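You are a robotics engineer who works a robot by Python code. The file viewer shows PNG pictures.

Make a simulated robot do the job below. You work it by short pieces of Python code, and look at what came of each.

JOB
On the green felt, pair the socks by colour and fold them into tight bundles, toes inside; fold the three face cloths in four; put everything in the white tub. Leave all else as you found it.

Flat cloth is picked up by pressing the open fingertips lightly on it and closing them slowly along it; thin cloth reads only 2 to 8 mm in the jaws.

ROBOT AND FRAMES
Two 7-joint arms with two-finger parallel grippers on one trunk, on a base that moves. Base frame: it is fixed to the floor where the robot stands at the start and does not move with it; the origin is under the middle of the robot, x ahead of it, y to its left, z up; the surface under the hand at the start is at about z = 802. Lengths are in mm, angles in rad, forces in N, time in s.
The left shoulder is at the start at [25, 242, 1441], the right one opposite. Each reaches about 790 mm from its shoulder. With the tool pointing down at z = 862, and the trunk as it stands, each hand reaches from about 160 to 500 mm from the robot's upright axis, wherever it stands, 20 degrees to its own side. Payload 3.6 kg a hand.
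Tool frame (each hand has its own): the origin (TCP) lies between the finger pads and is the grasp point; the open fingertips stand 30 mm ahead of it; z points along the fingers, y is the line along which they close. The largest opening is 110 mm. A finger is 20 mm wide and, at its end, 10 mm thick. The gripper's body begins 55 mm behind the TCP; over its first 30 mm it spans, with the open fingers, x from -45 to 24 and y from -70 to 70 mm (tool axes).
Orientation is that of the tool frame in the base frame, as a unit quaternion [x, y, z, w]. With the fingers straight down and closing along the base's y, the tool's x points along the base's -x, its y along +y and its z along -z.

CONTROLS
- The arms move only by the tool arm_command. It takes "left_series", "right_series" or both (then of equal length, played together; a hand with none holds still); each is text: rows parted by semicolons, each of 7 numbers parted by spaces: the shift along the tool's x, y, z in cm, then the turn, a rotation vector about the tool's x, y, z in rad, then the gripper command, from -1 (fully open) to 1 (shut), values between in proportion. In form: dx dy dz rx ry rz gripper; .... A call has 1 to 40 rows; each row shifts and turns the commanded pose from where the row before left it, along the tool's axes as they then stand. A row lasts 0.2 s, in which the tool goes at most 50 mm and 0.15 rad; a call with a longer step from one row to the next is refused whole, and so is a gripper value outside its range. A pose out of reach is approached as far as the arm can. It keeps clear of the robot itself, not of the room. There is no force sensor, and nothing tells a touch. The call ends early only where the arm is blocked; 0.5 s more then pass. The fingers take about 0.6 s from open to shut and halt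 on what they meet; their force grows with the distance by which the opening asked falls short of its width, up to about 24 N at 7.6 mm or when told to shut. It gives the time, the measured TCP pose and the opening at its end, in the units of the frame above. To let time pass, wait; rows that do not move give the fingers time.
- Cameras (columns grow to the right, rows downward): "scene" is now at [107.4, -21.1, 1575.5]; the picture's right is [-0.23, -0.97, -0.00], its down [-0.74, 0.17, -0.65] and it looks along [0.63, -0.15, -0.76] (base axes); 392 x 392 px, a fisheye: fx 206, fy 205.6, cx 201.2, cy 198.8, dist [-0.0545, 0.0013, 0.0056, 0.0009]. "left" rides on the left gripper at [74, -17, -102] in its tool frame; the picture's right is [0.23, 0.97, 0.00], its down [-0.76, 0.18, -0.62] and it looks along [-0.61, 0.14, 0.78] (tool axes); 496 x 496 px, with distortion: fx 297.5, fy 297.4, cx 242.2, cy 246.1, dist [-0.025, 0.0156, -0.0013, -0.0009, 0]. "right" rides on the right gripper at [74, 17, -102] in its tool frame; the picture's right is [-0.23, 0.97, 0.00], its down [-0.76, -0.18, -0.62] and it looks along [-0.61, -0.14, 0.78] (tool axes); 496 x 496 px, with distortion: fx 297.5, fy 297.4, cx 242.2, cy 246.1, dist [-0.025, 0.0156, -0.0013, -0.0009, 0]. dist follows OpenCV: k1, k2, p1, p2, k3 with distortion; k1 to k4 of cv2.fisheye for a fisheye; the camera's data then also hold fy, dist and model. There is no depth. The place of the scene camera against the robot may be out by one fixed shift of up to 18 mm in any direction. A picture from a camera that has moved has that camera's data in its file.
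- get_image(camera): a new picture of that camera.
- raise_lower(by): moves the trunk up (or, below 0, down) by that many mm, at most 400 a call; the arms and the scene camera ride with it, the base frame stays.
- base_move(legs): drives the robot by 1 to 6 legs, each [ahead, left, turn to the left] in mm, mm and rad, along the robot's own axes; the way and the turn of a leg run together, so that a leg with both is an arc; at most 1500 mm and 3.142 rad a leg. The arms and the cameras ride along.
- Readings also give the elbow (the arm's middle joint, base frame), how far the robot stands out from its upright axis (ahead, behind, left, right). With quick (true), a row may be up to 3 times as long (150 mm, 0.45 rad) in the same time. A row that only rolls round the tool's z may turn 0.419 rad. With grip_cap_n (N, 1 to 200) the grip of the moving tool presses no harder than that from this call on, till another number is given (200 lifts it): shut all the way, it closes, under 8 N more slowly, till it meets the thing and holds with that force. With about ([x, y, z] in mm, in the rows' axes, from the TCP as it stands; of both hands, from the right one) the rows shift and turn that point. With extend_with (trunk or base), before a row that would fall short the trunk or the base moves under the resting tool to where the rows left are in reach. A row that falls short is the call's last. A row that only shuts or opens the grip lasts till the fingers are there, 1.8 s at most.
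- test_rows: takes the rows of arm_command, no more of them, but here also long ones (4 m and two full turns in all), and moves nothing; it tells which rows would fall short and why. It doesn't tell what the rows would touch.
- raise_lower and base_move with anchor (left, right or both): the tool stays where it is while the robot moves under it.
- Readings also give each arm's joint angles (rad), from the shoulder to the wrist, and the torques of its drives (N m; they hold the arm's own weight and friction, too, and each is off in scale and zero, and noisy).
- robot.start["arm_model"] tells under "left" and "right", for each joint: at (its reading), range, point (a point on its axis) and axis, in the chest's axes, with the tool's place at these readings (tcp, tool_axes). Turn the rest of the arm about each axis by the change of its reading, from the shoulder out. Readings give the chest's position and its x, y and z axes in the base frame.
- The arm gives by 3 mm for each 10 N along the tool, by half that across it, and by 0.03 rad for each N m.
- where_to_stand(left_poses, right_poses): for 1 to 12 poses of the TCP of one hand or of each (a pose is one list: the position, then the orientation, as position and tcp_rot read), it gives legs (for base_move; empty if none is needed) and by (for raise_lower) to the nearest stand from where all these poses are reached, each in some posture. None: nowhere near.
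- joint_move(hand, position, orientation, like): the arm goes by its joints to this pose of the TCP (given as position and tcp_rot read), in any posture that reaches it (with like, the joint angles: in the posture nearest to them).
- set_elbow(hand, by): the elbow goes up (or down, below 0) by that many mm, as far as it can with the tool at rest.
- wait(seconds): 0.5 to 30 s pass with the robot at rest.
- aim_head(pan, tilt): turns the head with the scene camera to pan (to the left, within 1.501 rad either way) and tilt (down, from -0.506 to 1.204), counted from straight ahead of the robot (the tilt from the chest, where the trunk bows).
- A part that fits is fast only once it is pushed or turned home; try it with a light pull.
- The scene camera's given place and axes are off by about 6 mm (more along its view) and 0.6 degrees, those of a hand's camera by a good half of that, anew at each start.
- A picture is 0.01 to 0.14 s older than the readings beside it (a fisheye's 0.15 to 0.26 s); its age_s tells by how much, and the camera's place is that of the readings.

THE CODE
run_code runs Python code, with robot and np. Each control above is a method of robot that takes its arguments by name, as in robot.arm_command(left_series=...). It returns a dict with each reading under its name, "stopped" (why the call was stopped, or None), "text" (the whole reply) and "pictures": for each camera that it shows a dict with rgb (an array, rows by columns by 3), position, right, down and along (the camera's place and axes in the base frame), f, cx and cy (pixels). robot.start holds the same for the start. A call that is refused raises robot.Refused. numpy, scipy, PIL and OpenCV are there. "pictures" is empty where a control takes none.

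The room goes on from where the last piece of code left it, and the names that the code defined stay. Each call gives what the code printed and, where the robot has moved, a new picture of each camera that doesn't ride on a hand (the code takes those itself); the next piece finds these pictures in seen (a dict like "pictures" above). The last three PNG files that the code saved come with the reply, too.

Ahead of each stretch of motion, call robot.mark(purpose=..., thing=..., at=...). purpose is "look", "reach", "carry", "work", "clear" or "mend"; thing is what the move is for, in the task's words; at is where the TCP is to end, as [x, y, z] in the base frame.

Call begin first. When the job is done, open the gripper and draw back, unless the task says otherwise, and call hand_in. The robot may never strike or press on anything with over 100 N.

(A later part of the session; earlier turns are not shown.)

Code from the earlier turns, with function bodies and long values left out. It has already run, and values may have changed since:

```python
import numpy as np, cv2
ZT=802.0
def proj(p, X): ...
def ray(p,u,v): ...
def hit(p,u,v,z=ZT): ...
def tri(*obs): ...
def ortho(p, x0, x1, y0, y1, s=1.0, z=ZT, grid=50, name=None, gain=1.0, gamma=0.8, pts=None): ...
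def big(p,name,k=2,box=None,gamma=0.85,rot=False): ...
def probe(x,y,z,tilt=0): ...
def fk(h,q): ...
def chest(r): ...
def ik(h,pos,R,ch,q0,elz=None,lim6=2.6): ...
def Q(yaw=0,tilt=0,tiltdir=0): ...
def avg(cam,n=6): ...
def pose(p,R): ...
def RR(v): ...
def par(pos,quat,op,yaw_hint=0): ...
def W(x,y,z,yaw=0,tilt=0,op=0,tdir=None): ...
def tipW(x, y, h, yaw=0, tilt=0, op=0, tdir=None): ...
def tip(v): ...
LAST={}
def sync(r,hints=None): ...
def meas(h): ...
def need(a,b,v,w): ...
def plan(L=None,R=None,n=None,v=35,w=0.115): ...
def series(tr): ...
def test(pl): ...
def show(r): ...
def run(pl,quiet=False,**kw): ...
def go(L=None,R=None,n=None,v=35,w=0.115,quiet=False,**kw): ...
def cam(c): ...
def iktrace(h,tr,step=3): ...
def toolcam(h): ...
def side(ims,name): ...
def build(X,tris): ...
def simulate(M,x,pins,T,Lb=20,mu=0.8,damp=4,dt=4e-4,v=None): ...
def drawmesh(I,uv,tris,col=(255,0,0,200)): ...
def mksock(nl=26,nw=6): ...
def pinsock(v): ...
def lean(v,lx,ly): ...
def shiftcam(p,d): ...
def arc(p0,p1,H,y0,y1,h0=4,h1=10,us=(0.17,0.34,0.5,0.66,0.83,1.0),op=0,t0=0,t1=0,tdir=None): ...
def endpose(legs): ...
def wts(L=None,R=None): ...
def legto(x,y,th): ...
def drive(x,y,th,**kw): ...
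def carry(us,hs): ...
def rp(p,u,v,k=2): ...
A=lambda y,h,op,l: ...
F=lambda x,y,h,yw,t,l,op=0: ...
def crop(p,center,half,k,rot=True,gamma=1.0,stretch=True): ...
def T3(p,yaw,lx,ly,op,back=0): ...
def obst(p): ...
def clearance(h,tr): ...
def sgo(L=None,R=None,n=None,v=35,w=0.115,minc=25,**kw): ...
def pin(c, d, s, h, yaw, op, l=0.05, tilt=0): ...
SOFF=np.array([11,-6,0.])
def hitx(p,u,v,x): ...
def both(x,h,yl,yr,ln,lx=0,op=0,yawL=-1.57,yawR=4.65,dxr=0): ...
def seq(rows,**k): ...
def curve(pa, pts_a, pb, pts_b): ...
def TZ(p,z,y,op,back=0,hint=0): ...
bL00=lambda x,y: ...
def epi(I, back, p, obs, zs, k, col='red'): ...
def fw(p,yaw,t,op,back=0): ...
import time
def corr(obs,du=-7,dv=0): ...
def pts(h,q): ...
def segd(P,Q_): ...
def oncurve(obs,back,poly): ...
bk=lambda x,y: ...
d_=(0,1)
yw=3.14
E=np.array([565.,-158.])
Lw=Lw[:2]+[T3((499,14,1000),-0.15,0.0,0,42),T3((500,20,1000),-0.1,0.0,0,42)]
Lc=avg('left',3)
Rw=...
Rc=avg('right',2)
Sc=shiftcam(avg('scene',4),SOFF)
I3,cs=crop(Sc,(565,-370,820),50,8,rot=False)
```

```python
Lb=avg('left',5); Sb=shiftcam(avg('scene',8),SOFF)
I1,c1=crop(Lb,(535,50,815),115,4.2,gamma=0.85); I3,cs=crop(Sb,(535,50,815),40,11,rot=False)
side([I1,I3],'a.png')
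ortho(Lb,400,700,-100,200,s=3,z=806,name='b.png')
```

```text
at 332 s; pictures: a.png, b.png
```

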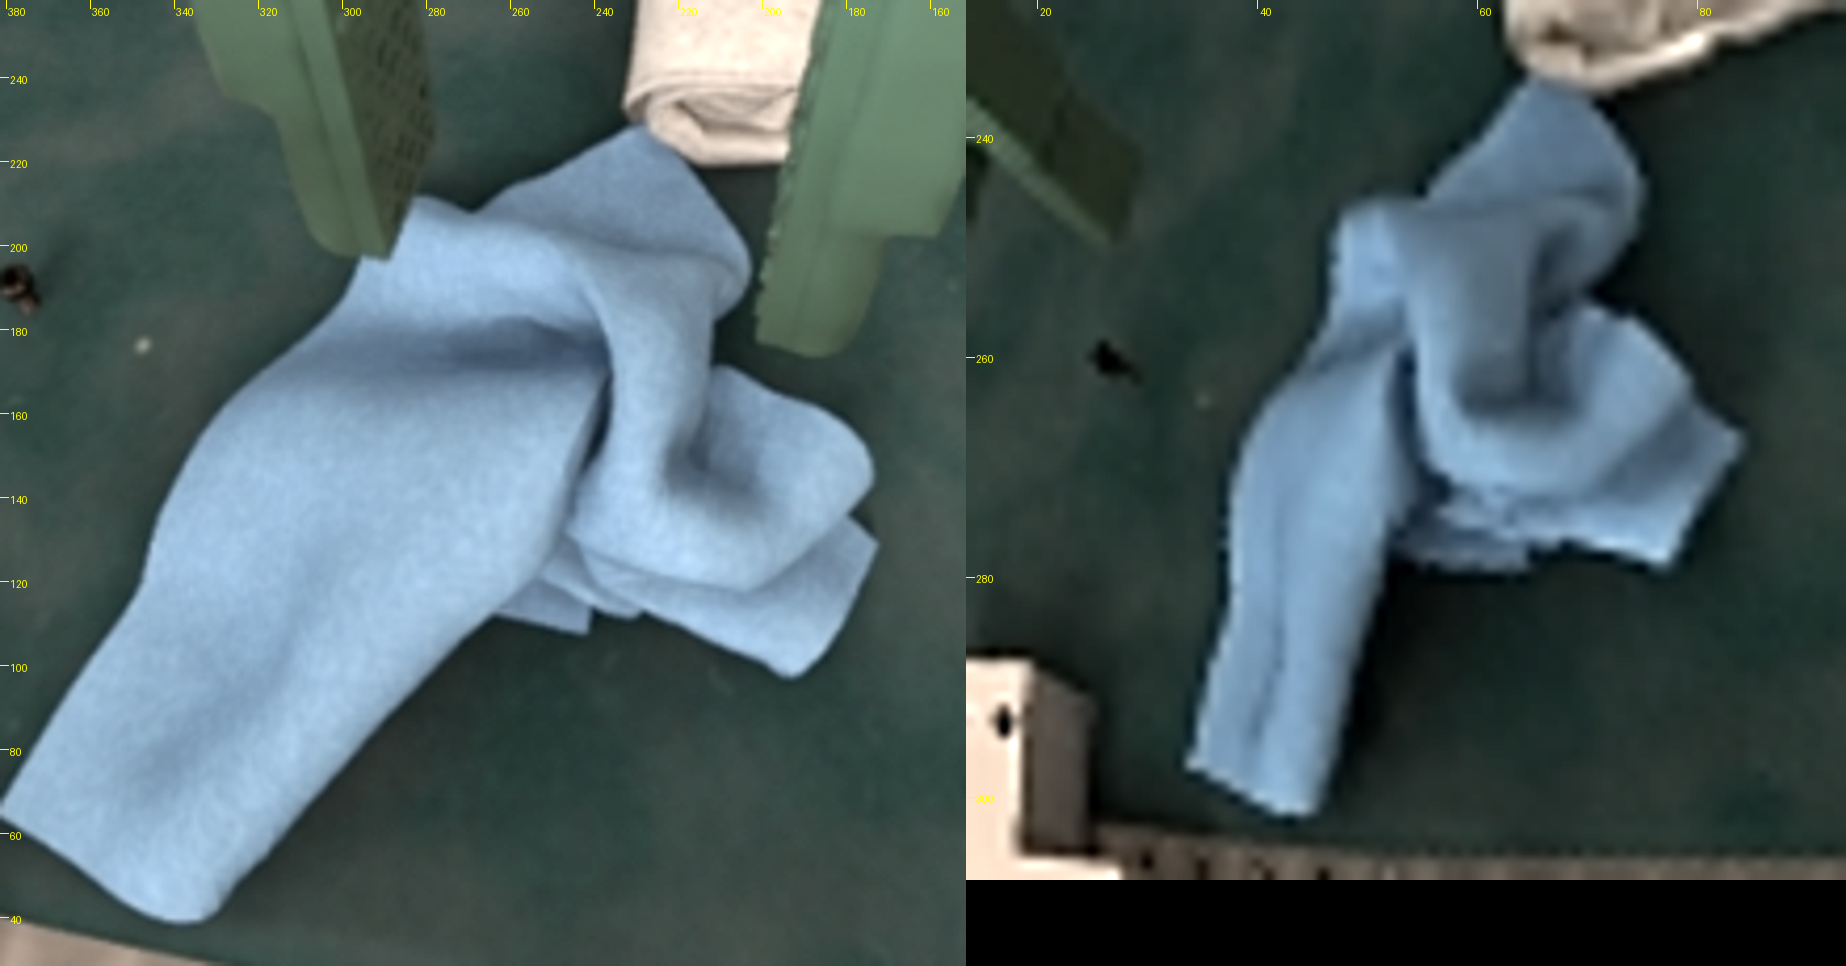

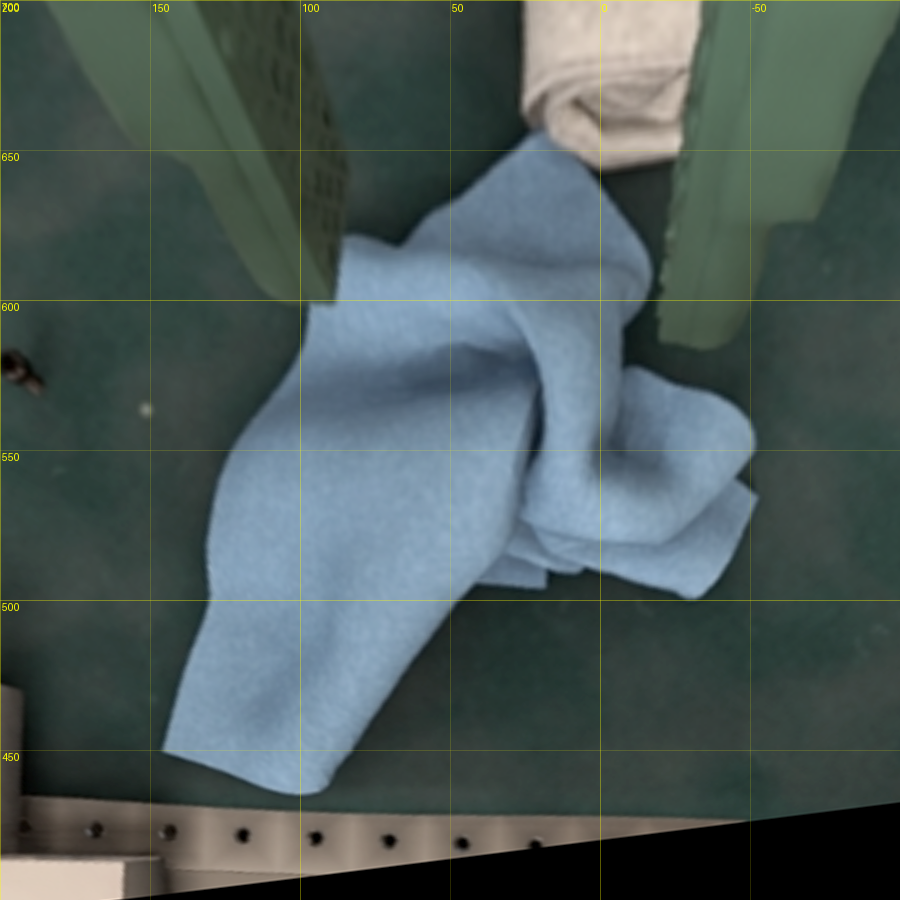

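```python
print(LAST['robot x, y, heading'])
robot.mark(purpose='reach',thing='blue face cloth (two corners)',at=[455,137,833])
r=drive(108,-70,-0.03)
Lb2=avg('left',3); Rb2=avg('right',3); Sb2=shiftcam(avg('scene',6),SOFF)
ortho(Sb2,400,780,-150,230,s=2.5,z=806,name='b.png')
side([big(Lb2,None,1.6,rot=True),big(Rb2,None,1.6,rot=True)],'a.png')
```

```text
[104.8, -285.7, -0.03]
[107.4, -69.8, -0.027]
left meas [ 504.6   237.4  1030.1    -0.11   -0.     -0.01   42.2 ] err [0. 0. 0. 0. 0. 0.] q [2.306, 1.272, -1.873, 2.229, 2.501, -2.021, 1.536] el [317.1, 455.7, 1193.9]
right meas [ 567.2 -221.5  920.3    3.1    0.     0.2   44.2] err [0. 0. 0. 0. 0. 0.] q [1.902, 0.744, -1.84, 1.97, -1.861, 1.4, 0.805] el [428.2, -511.9, 1162.8]
['clock: 333.4'] stopped None
at 333 s; pictures: scene, b.png, a.png
```

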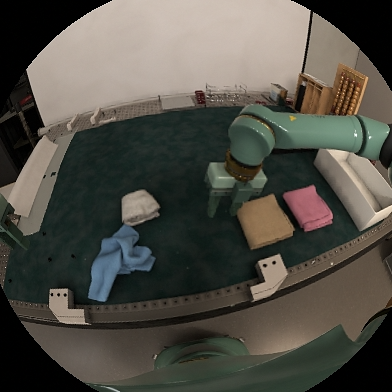

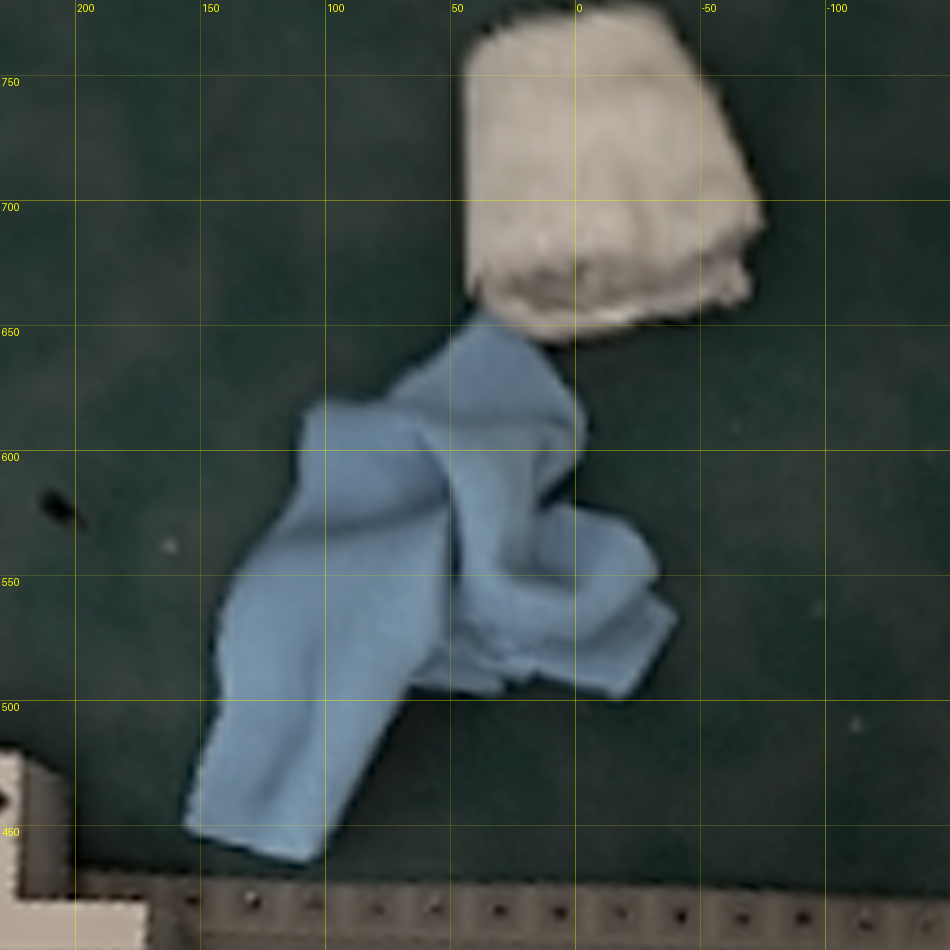

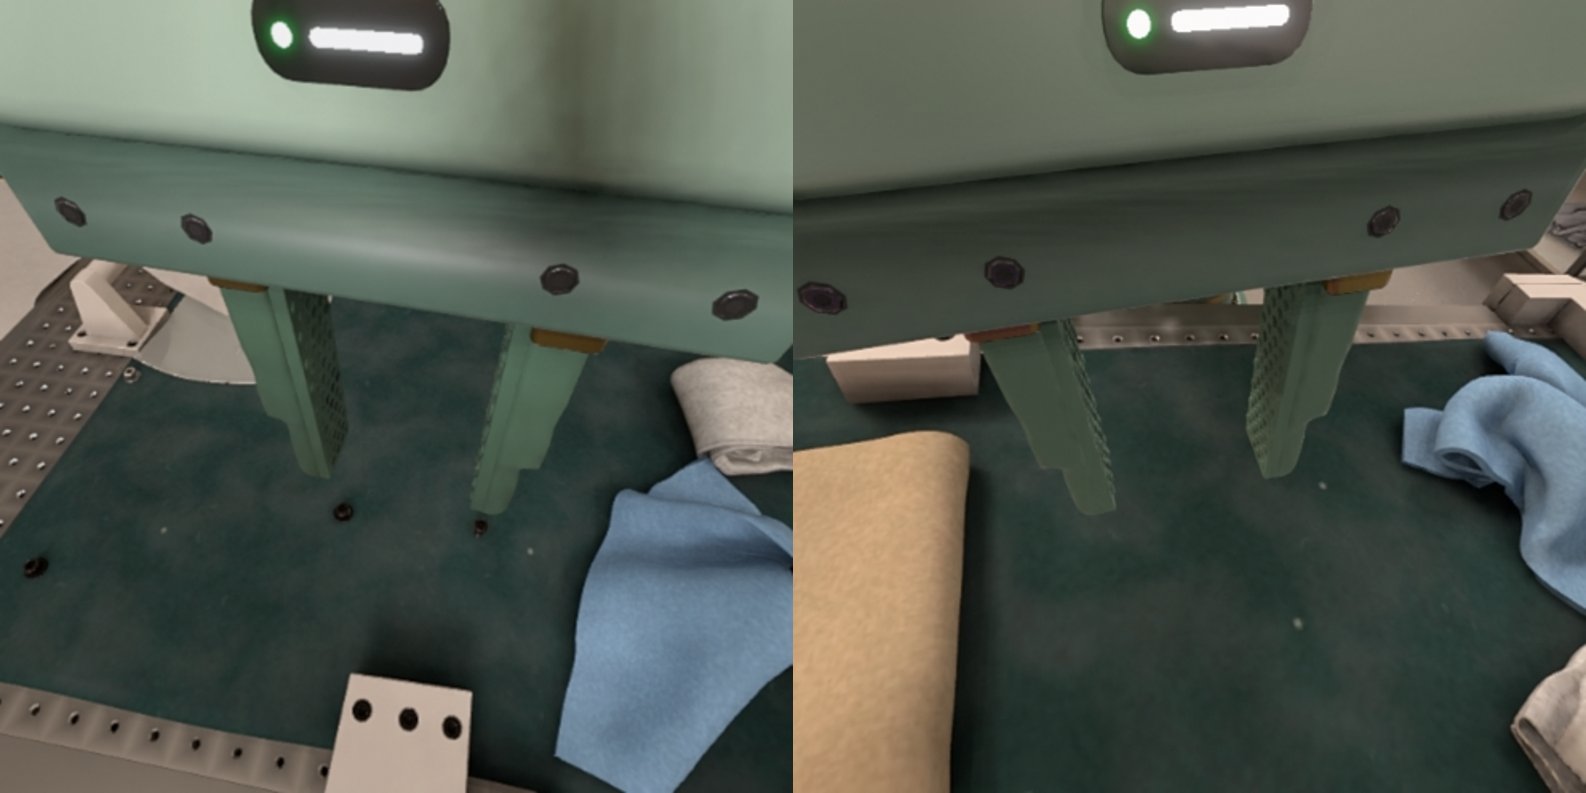

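```python
print('speck',hit(*rp(Lb2,530,551,1.6),802),hit(*c1(143,345),802))
print('specks R',hit(*rp(Rb2,1322-793,485,1.6),802),hit(*rp(Rb2,1298-793,623,1.6),802),'old',hit(*rp(Lb,636,674,1.6),802),hit(*rp(Lb,599,592,1.6),802))
sh=hit(*rp(Lb2,530,551,1.6),802)-hit(*c1(143,345),802); Lbs=dict(Lb); Lbs['position']=np.array(Lb['position'])+sh
print('P1',hit(*rp(Lb2,556,755,1.6),805),tri(rp(Lb2,556,755,1.6),rp(Lbs,182,688,1.6)))
print('P2',hit(*rp(Lb2,706,459,1.6),805),tri(rp(Lb2,706,459,1.6),rp(Lbs,423,428,1.6)))
print('bump',tri(rp(Lb2,621,491,1.6),rp(Lbs,340,455,1.6)))
ortho(Lb2,420,760,-40,260,s=3,z=805,name='b.png')
I1,_=crop(Lb2,(640,45,805),45,10); I2,_=crop(Lbs,(640,45,805),45,10); side([I1,I2],'a.png')
```

```text
speck [564.31 154.46 802.  ] [565.2 153.1 802. ]
specks R [ 535.38 -113.36  802.  ] [ 600.82 -158.49  802.  ] old [ 491.9  -124.44  802.  ] [ 538.62 -108.13  802.  ]
P1 [447.95 145.43 805.  ] (array([448.45, 146.02, 807.41]), [0.6461808920987103, 0.6461808920987581])
P2 [657.08  10.44 805.  ] (array([642.95,  23.14, 823.36]), [1.0569164053782265, 1.056916405378197])
bump (array([616.46,  85.97, 810.22]), [0.33742376376883604, 0.3374237637687959])
at 333 s; pictures: b.png, a.png
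```

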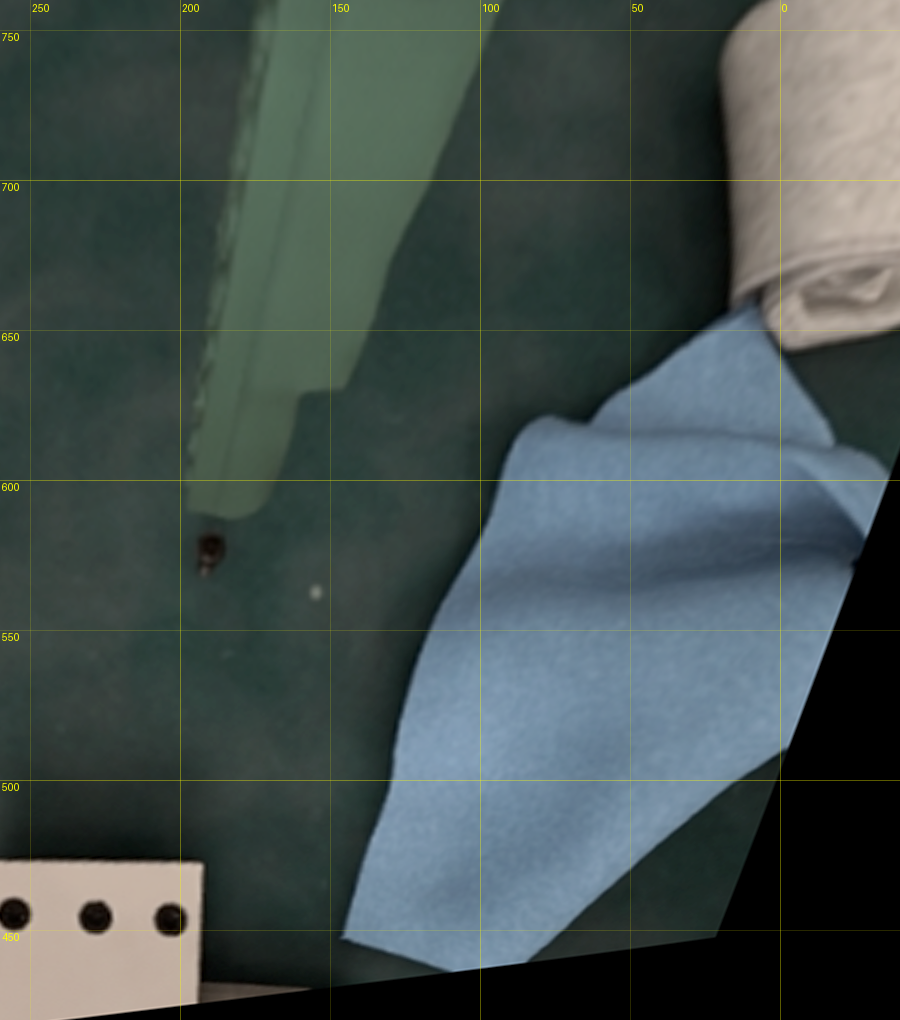

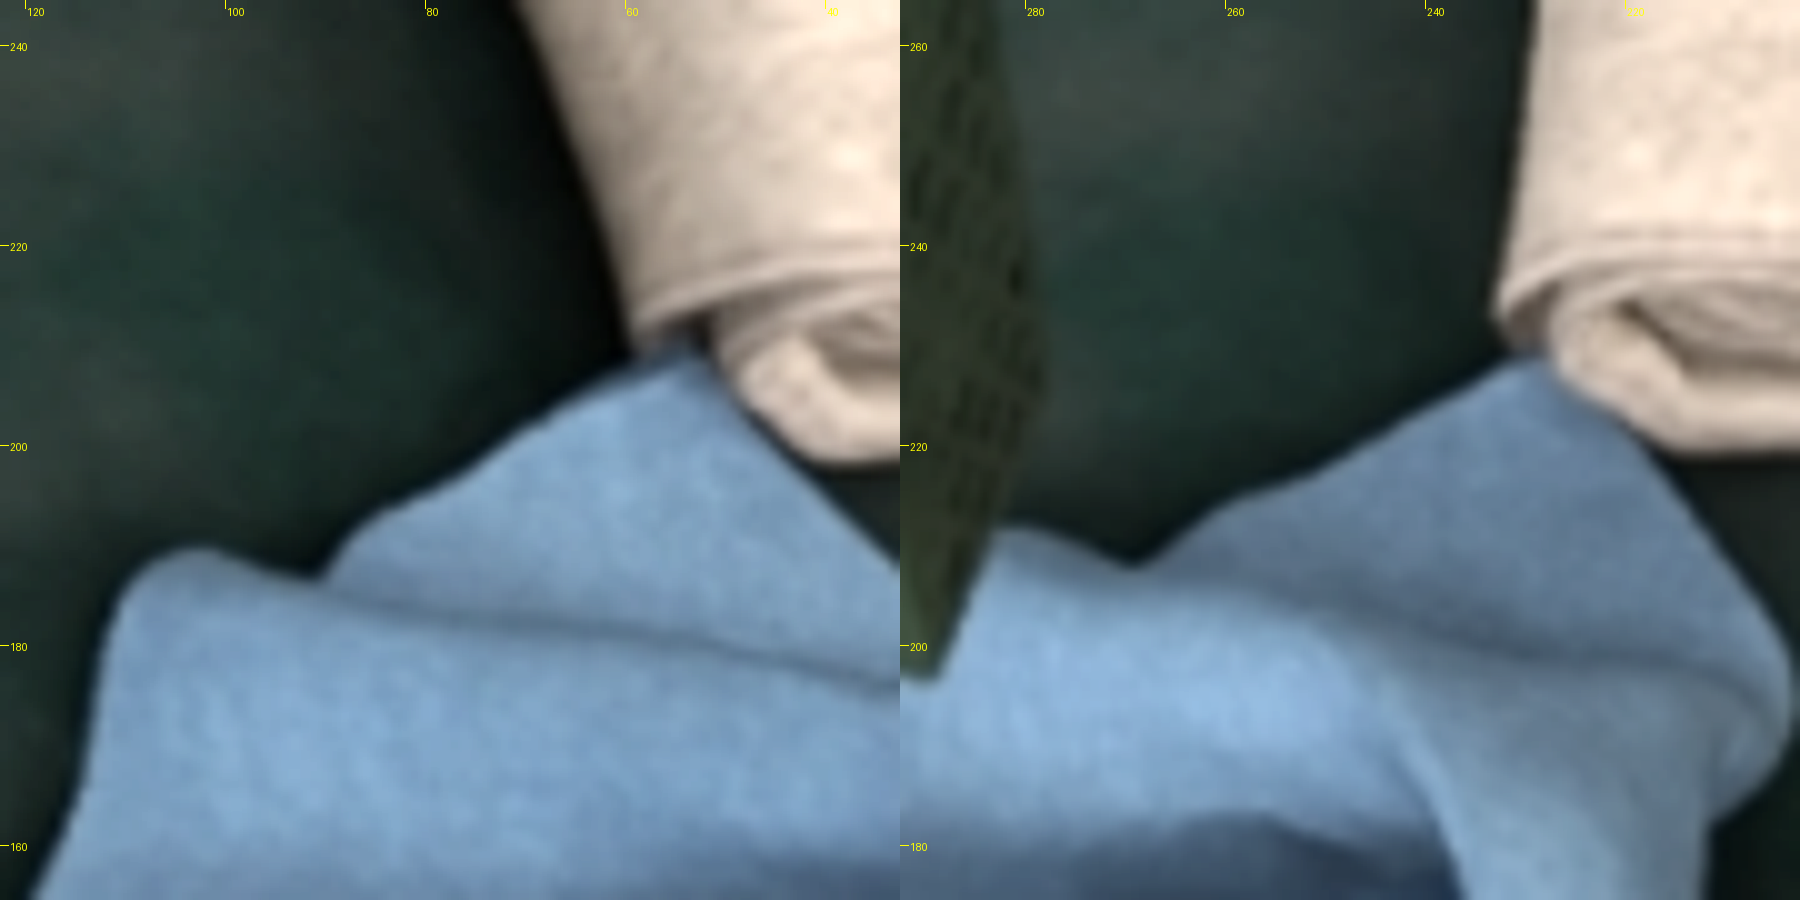

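```python
P1=np.array([448,146.]); d1=np.array([-0.48,0.88]); y1=0.5
robot.mark(purpose='reach',thing='blue face cloth (two corners)',at=[455,137,833])
Lw=[tipW(470,170,110,0.25,0,42),pin(P1,d1,12,30,y1,42),pin(P1,d1,12,0,y1,42)]
Rw=[tipW(600,-90,105,2.55,0,42),tipW(626,12,85,2.05,0,40),tipW(628,22,75,1.95,0,40)]
pl=plan(Lw,Rw,v=[34,28,12]); t=test(pl); iktrace('left',pl['left'],4); iktrace('right',pl['right'],4)
if 'every row' in t:
    r=run(pl)
    r=sgo(L=[pin(P1,d1,22,0.8,y1,0,l=0.03)],n=[5])
    Lb3=avg('left',3); Rb3=avg('right',3)
    side([big(Lb3,None,1.6,rot=True),big(Rb3,None,1.6,rot=True)],'a.png')
    ortho(Rb3,560,720,-60,120,s=5,z=806,grid=10,name='b.png')
```

```text
14 rows: every row is in reach
0 [ 504.6   237.4  1030.1    -0.11] [ 2.31  1.27 -1.87  2.22  2.5  -2.02  1.53] err 0.0 el [ 319.  458. 1189.]
4 [479.6  188.73 972.27   0.14] [ 2.18  1.18 -1.93  2.38  2.25 -1.78  1.89] err 0.0 el [ 348.  446. 1185.]
8 [460.97 152.34 908.58   0.38] [ 2.01  1.06 -2.    2.45  1.94 -1.58  2.25] err 0.0 el [ 384.  427. 1166.]
12 [453.03 136.78 850.54   0.5 ] [ 1.82  1.   -2.05  2.43  1.65 -1.46  2.42] err 0.0 el [ 401.  415. 1133.]
14 [453.03 136.78 831.96   0.5 ] [ 1.76  0.99 -2.06  2.41  1.58 -1.43  2.42] err 0.0 el [ 403.  413. 1122.]
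0 [ 567.2 -221.5  920.3    3.1] [ 1.9   0.74 -1.84  1.97 -1.86  1.4   0.81] err 0.0 el [ 433. -509. 1164.]
4 [ 589.26 -132.75  935.55    2.74] [ 1.94  0.36 -1.83  1.73 -1.89  1.58  1.24] err 0.0 el [ 487. -403. 1183.]
8 [612.45 -41.49 931.69   2.33] [ 1.89  0.04 -1.79  1.37 -1.9   1.66  1.59] err 0.0 el [ 502. -305. 1170.]
12 [627.01  17.   913.49   2.  ] [ 1.82 -0.18 -1.79  1.06 -1.92  1.68  1.82] err 0.0 el [ 495. -237. 1148.]
14 [628.    22.   907.     1.95] [ 1.8  -0.2  -1.79  1.02 -1.93  1.67  1.87] err 0.0 el [ 493. -230. 1143.]
left meas [450.8  133.6  834.3    0.5    0.03  -0.05  42.1 ] err [-2.23 -3.18  2.34 -0.    0.   -0.  ] q [1.756, 0.998, -2.051, 2.416, 1.576, -1.433, 2.423] el [399.0, 413.5, 1122.1]
right meas [627.4   21.3  908.1    1.95  -0.    -0.    40.7 ] err [-0.6 -0.7  1.1  0.  -0.  -0. ] q [1.799, -0.206, -1.782, 1.019, -1.936, 1.684, 1.859] el [494.2, -231.5, 1139.9]
['clock: 336.7', "left joints allow a turn about the tool's z of: [5.411, -0.524]", "right joints allow a turn about the tool's z of: [1.222, -4.887]"] stopped None
5 rows: every row is in reach
left arm clearance (117, 1, array([ 450.,  143., 1022.]))
left meas [455.8  127.   835.6    0.5    0.01  -0.03   6.6 ] err [-2.3  -0.48  2.81 -0.   -0.   -0.  ] q [1.766, 0.946, -2.046, 2.389, 1.618, -1.452, 2.445] el [414.4, 399.5, 1127.1]
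right meas [627.4   21.2  908.     1.95  -0.    -0.    40.7 ] err [-0.6 -0.8  1.   0.  -0.  -0. ] q [1.799, -0.204, -1.78, 1.021, -1.936, 1.684, 1.859] el [490.4, -233.5, 1141.2]
['clock: 337.9', "left joints allow a turn about the tool's z of: [5.411, -0.524]"] stopped None
at 338 s; pictures: scene, a.png, b.png
```

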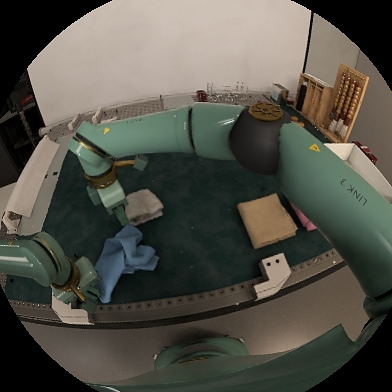

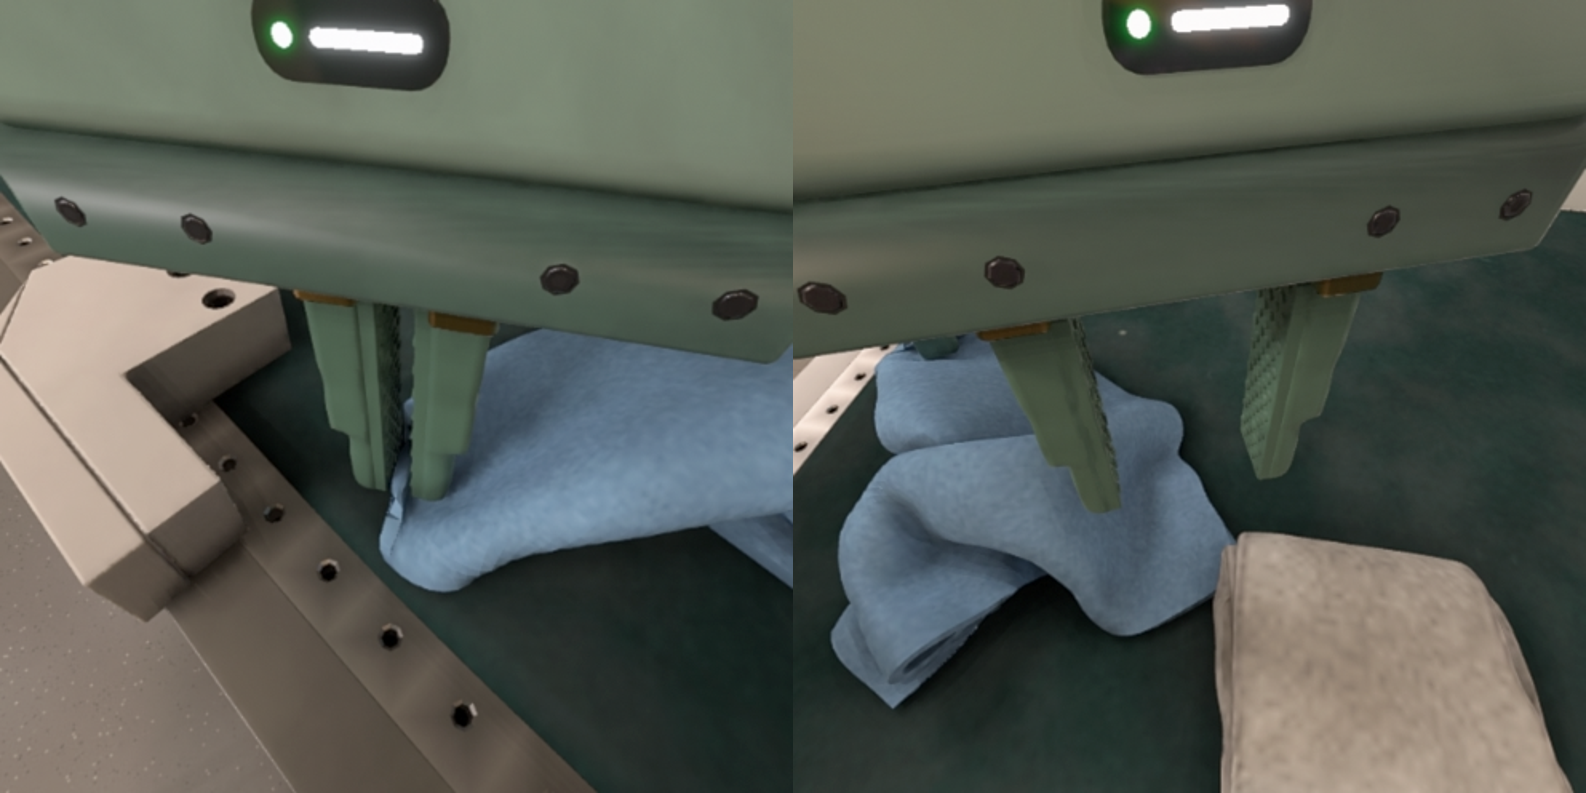

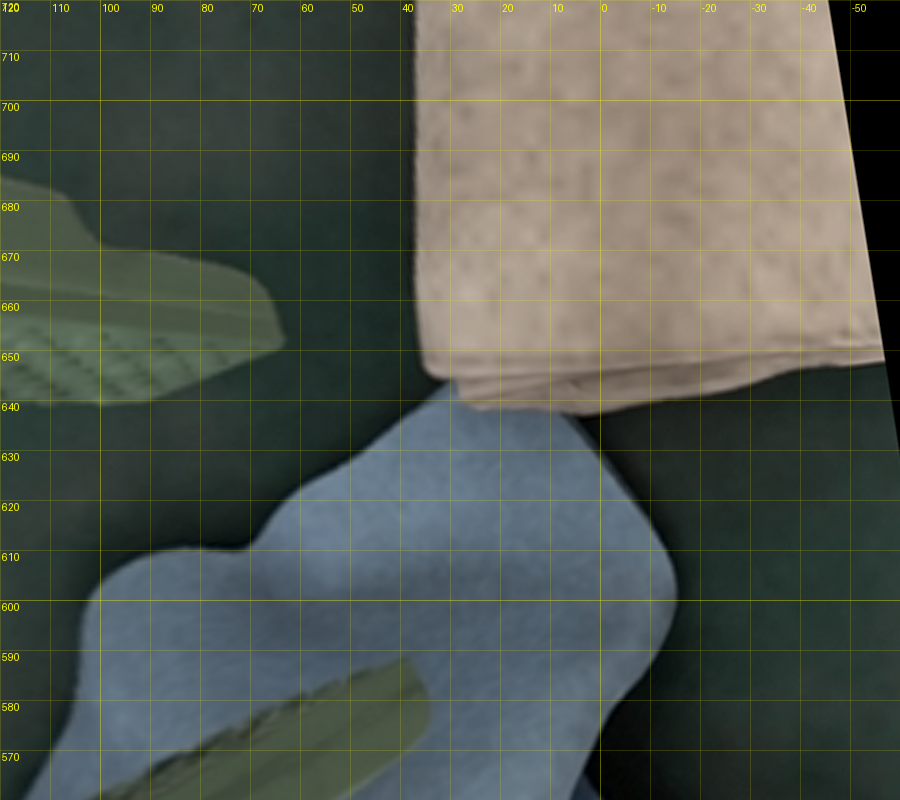

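```python
robot.mark(purpose='work',thing='blue face cloth (lift first corner, draw the second clear)',at=[430,160,950])
Lw=[T3((455,132,845),0.35,-0.03,-0.03,0),T3((440,148,895),0.0,-0.1,-0.08,0),T3((426,160,920),-0.3,-0.15,-0.1,0)]
r=sgo(L=Lw,v=18)
Lb3=avg('left',3); Rb3=avg('right',3)
side([big(Lb3,None,1.6,rot=True),big(Rb3,None,1.6,rot=True)],'a.png')
ortho(Rb3,540,700,-40,140,s=5,z=806,grid=10,name='b.png')
```

```text
10 rows: every row is in reach
left arm clearance (118, 0, array([ 455.,  132., 1023.]))
left meas [428.4  160.9  949.8   -0.3   -0.15  -0.09   6.  ] err [-2.08 -2.08  0.29 -0.   -0.    0.01] q [2.033, 1.199, -1.868, 2.473, 2.29, -1.705, 1.484] el [345.6, 443.0, 1167.1]
right meas [627.7   21.2  908.     1.95  -0.     0.    40.7 ] err [-0.3 -0.8  1.   0.  -0.   0. ] q [1.799, -0.204, -1.78, 1.021, -1.936, 1.684, 1.859] el [490.4, -233.5, 1141.2]
['clock: 340.6', "left joints allow a turn about the tool's z of: [5.236, -1.745]"] stopped None
at 341 s; pictures: scene, a.png, b.png
```

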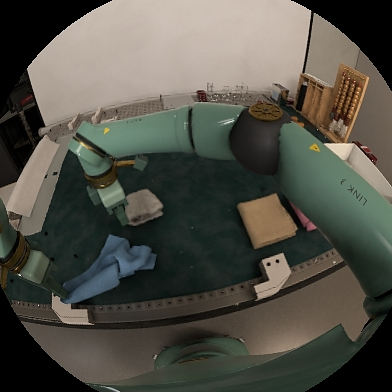

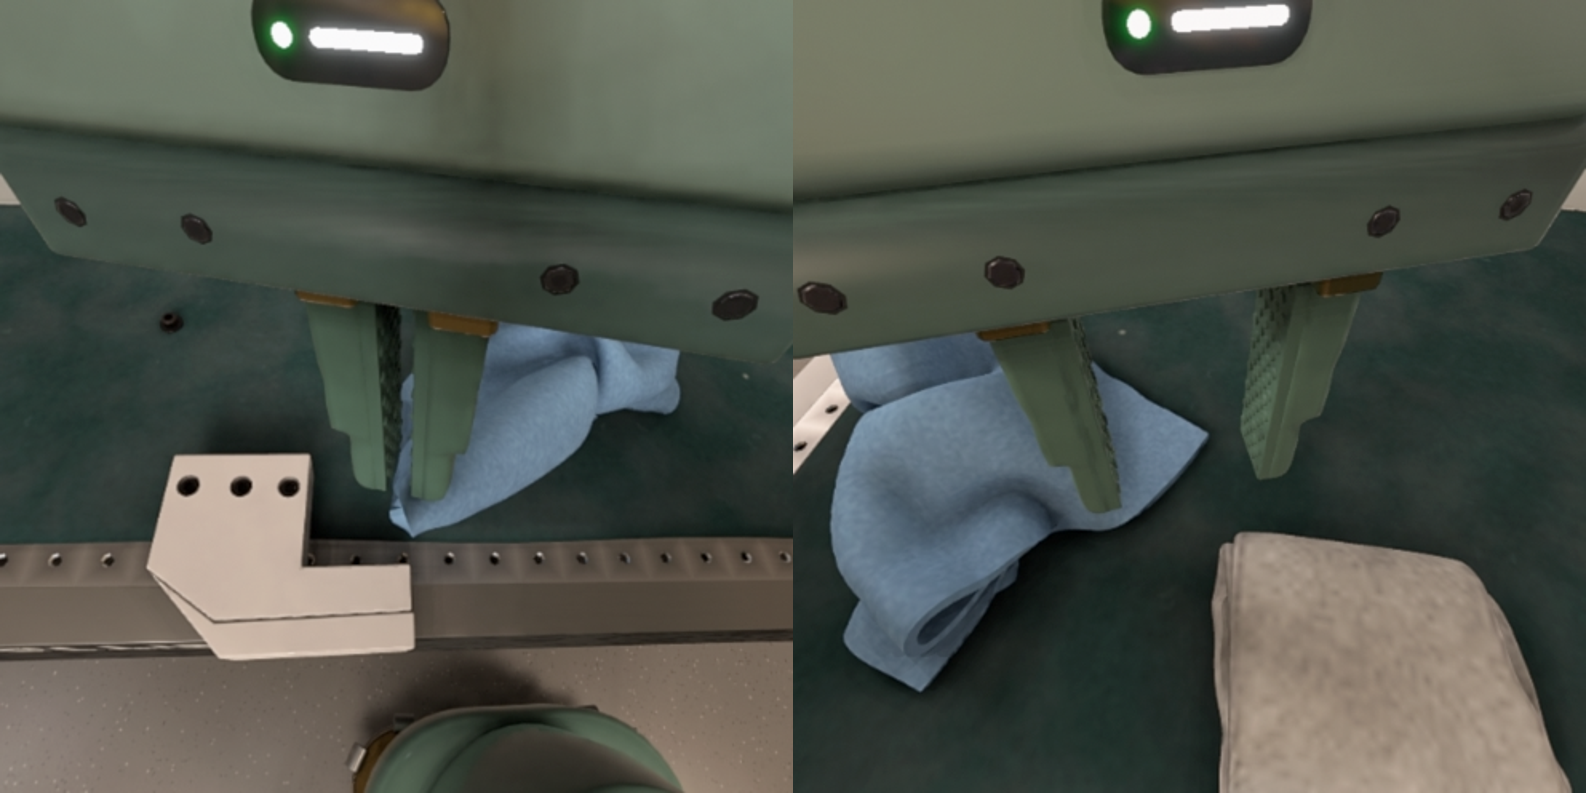

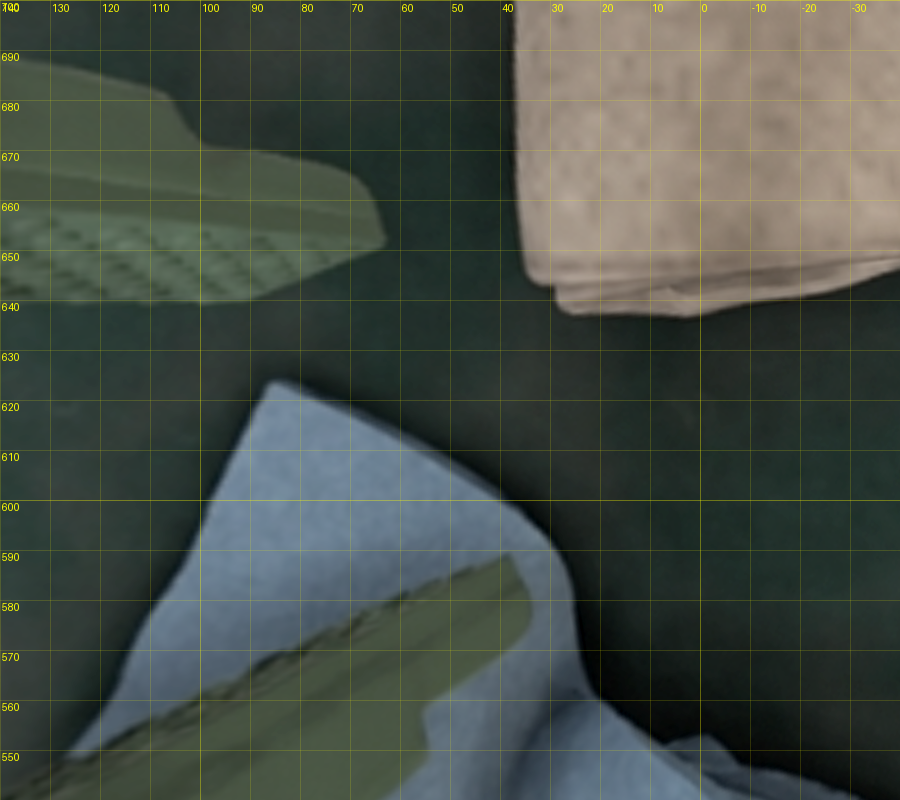

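```python
P2=hit(*corr(rp(Rb3,1208-793,434,1.6),-6),805)[:2]; print(P2)
d2=np.array([0.955,0.29]); y2=1.87
robot.mark(purpose='reach',thing='blue face cloth (second corner)',at=[622,78,833])
Rw=[pin(P2,d2,9,30,y2,38,tilt=0.2),pin(P2,d2,9,-0.8,y2,38,tilt=0.2)]
r=sgo(R=Rw,v=[22,12])
print(tip(meas('right')))
r=sgo(R=[pin(P2,d2,19,0,y2,0,l=0.03,tilt=0.2)],n=[5])
Lb3=avg('left',3); Rb3=avg('right',3)
I1,_=crop(Lb3,tip(meas('left')),60,7); I2,_=crop(Rb3,tip(meas('right')),60,7); side([I1,I2],'a.png')
```

```text
[628.02  87.17]
7 rows: every row is in reach
right arm clearance (114, 7, array([ 641.,   44., 1019.]))
left meas [428.6  160.9  949.4   -0.3   -0.15  -0.09   6.  ] err [-1.88 -2.08 -0.11 -0.   -0.    0.01] q [2.03, 1.199, -1.868, 2.471, 2.288, -1.703, 1.482] el [345.6, 443.0, 1167.1]
right meas [621.4   78.5  834.8    1.88  -0.11   0.18  38.3 ] err [-1.19 -0.79  2.25  0.01 -0.    0.  ] q [1.564, -0.377, -1.721, 0.644, -1.878, 1.529, 1.787] el [467.2, -180.3, 1079.1]
['clock: 342.6', "right joints allow a turn about the tool's z of: [1.222, -4.712]"] stopped None
[618.18  83.89 805.47]
5 rows: every row is in reach
right arm clearance (114, 2, array([ 637.,   44., 1019.]))
left meas [428.8  161.1  949.3   -0.3   -0.15  -0.09   6.  ] err [-1.68 -1.88 -0.21 -0.   -0.    0.01] q [2.032, 1.199, -1.868, 2.471, 2.288, -1.705, 1.482] el [345.6, 443.0, 1167.1]
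right meas [613.6   74.9  835.7    1.87  -0.08   0.18   2.7 ] err [ 1.15 -1.31  2.33  0.    0.   -0.  ] q [1.574, -0.314, -1.721, 0.798, -1.902, 1.494, 1.899] el [475.9, -199.6, 1078.6]
['clock: 344.1', "right joints allow a turn about the tool's z of: [1.047, -4.887]"] stopped None
at 344 s; pictures: scene, a.png
```

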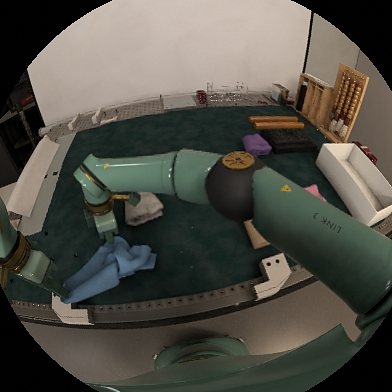

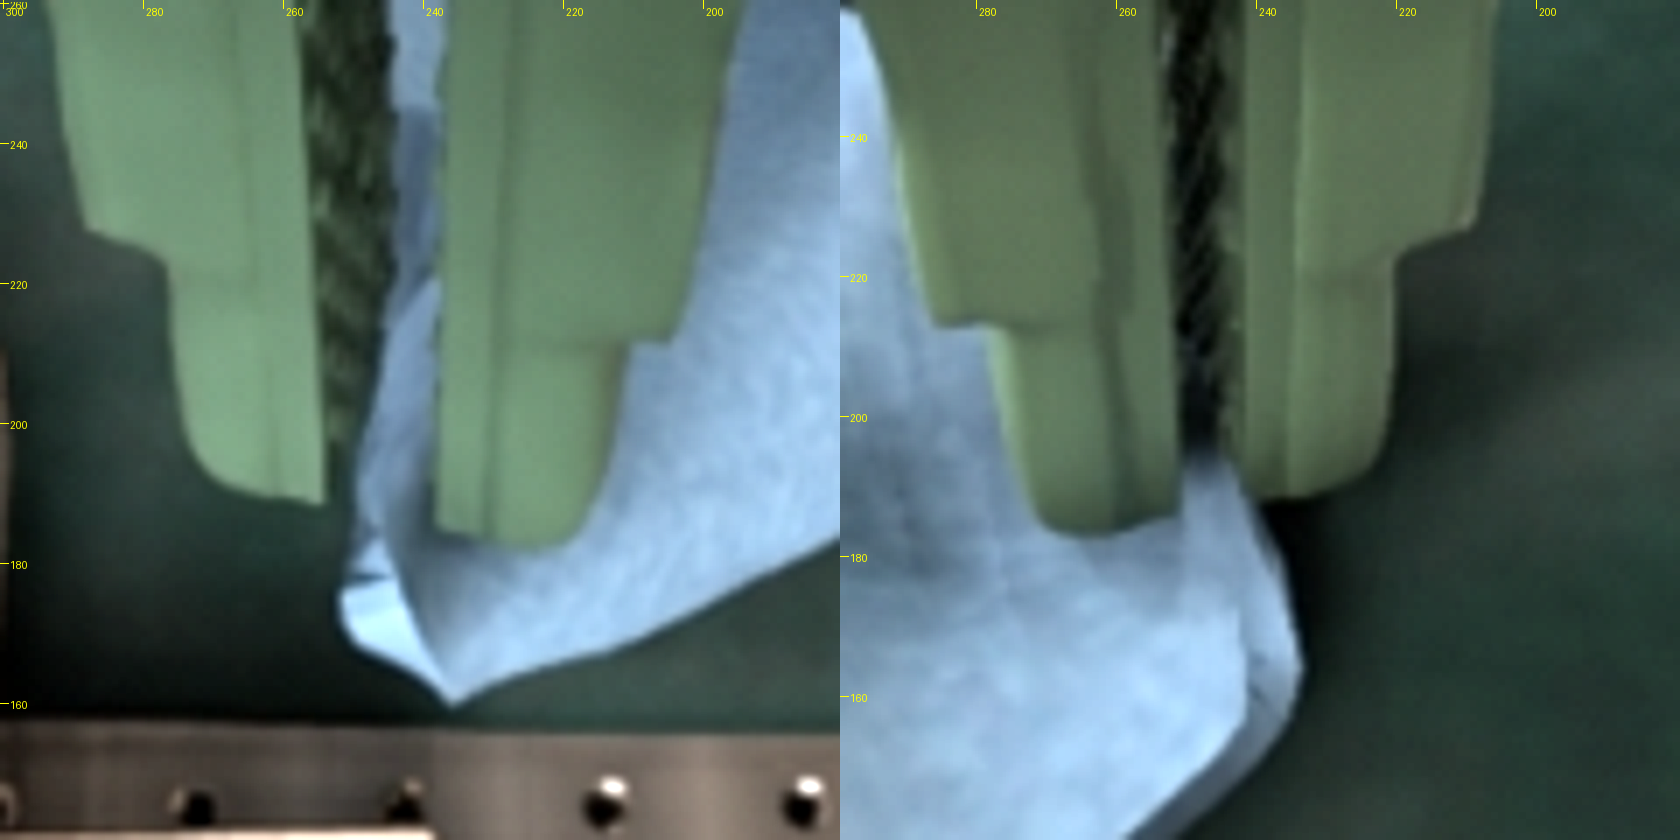

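```python
robot.mark(purpose='work',thing='blue face cloth (spread by two corners)',at=[500,-195,1140])
Lw=[T3((435,152,945),-0.45,-0.12,-0.12,0),T3((458,125,1010),-0.85,-0.03,-0.22,0),T3((485,80,1075),-1.25,0.08,-0.32,0),T3((505,44,1112),-1.57,0.15,-0.4,0)]
Rw=[T3((603,68,850),1.87,-0.05,0.22,0),T3((585,5,945),1.8,0.03,0.28,0),T3((545,-100,1050),1.68,0.1,0.35,0),T3((505,-184,1112),1.57,0.15,0.4,0)]
pl=plan(Lw,Rw,v=[20,30,32,30])
print([round(np.linalg.norm(tip(a)-tip(b))) for a,b in zip(pl['left'],pl['right'])])
r=sgo(L=Lw,R=Rw,v=[20,30,32,30])
time.sleep(1.5)
Rc=avg('right',2); Sc=shiftcam(avg('scene',3),SOFF); Lc=avg('left',2)
side([big(Lc,None,1.6,rot=True),big(Rc,None,1.6,rot=True)],'a.png')
big(Sc,'b.png',2.5)
```

```text
[231, 225, 218, 210, 203, 196, 191, 186, 183, 182, 183, 186, 191, 198, 207, 217, 228]
16 rows: every row is in reach
left arm clearance (231, 0, array([ 459.,  182., 1136.]))
right arm clearance (115, 0, array([ 629.,   42., 1020.]))
left meas [ 499.8    51.8  1139.8    -1.57    0.15   -0.4     3.8 ] err [-0.84 -3.84  0.5  -0.    0.    0.  ] q [2.162, 0.915, -1.356, 2.208, 2.525, -1.698, 0.358] el [404.1, 391.8, 1225.5]
right meas [ 500.   -199.7  1139.5     1.57    0.15    0.4     2.6 ] err [-0.64 -4.06  0.2   0.    0.    0.  ] q [2.049, 0.84, -1.25, 2.162, -1.721, 1.761, 2.423] el [402.0, -533.1, 1210.3]
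['clock: 348.2', "left joints allow a turn about the tool's z of: [4.014, -3.142]", "right joints allow a turn about the tool's z of: [0.524, -5.411]"] stopped None
at 350 s; pictures: scene, a.png, b.png
```

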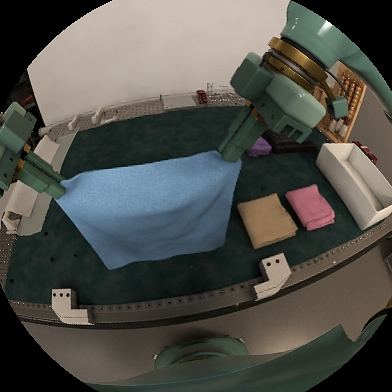

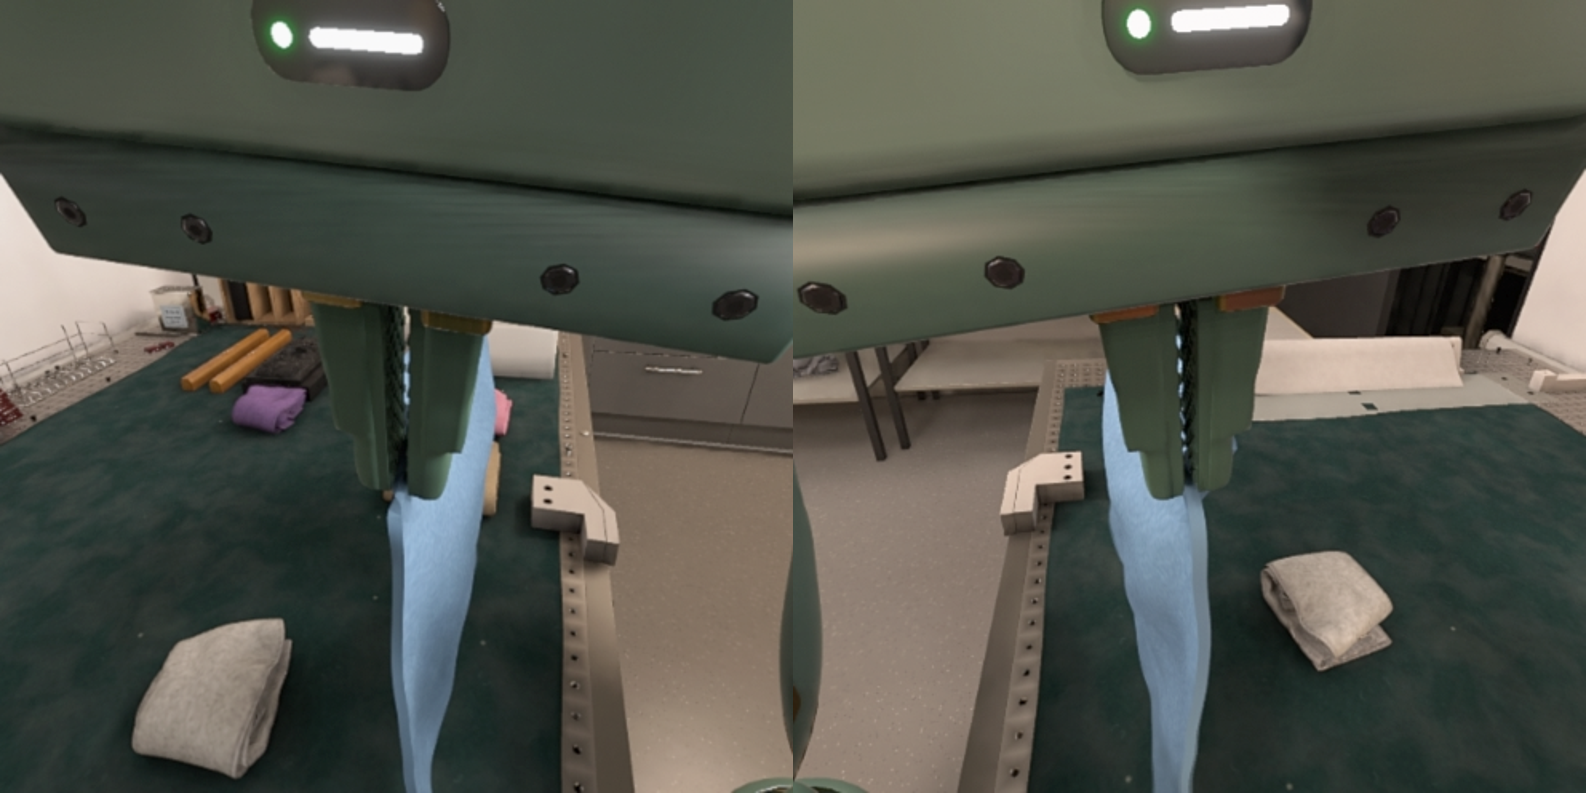

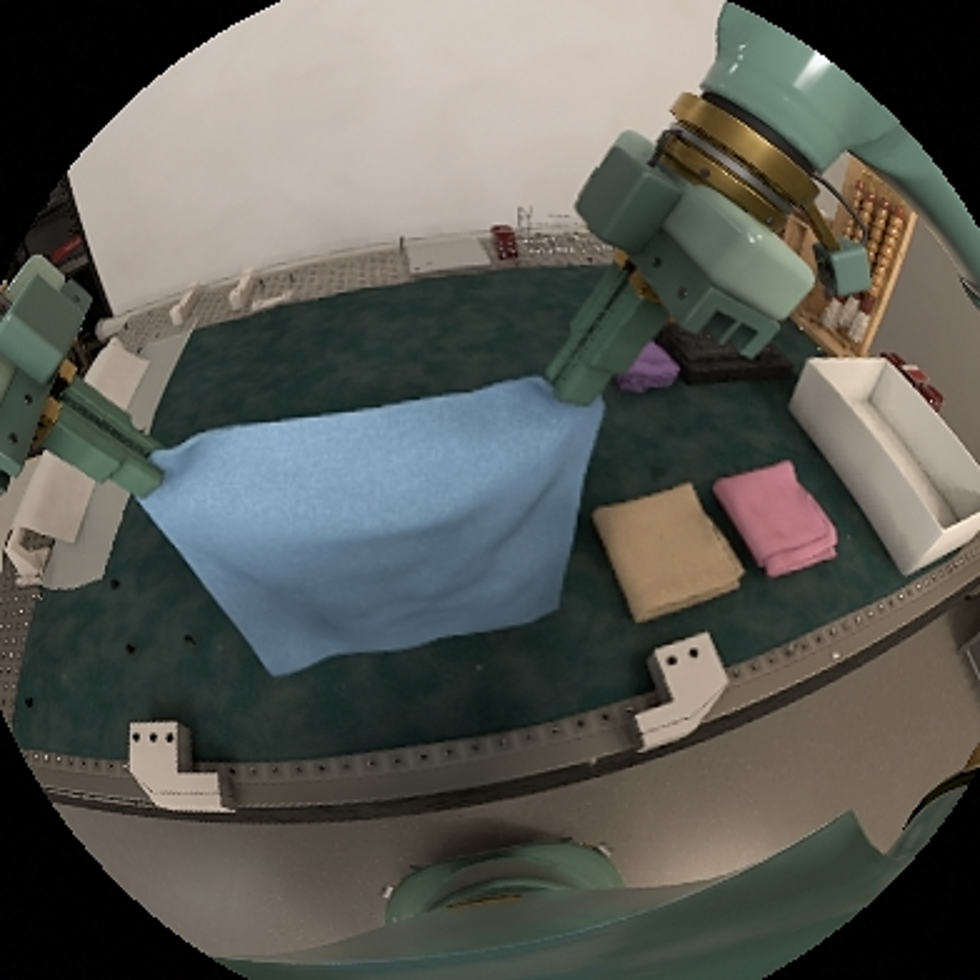

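```python
bk=lambda x,y:(Sc,x/2.5-.5,y/2.5-.5)
def hx(o,x): 
    p,u,v=o; d=ray(p,u,v); c=np.array(p['position']); return (c+d*(x-c[0])/d[0]).round(1)
for q in [(138,498),(603,402),(275,677),(559,607),(350,413),(205,432),(535,378),(420,643)]: print(q,hx(bk(*q),505))
print(tip(meas('left')),tip(meas('right')))
I1,c1=crop(Sc,tip(meas('left')),22,20,rot=False); I2,c2=crop(Sc,tip(meas('right')),22,20,rot=False); side([I1,I2],'b.png')
for h in ['left','right']:
    v=meas(h); R_=RR(v); print([proj(Sc,tip(v)+R_.apply([xx,s,0]))[0].round(1) for xx in (-9,9) for s in (-11,11)])
```

```text
(138, 498) [ 505.    59.7 1095.4]
(603, 402) [ 505.  -209.2 1096.5]
(275, 677) [505.   71.5 835.2]
(559, 607) [ 505.  -203.8  867. ]
(350, 413) [ 505.   -77.3 1117.7]
(205, 432) [ 505.    -2.3 1127. ]
(535, 378) [ 505.  -169.3 1119.3]
(420, 643) [505. -77. 857.]
[ 504.19   40.27 1112.45] [ 504.39 -187.93 1112.26]
[array([ 62.2, 191.8]), array([ 64.2, 178.6]), array([ 55.2, 197.5]), array([ 57.2, 184.5])]
[array([219. , 146.4]), array([224. , 158.4]), array([230.3, 148.9]), array([235.6, 160.7])]
at 350 s; pictures: b.png
```

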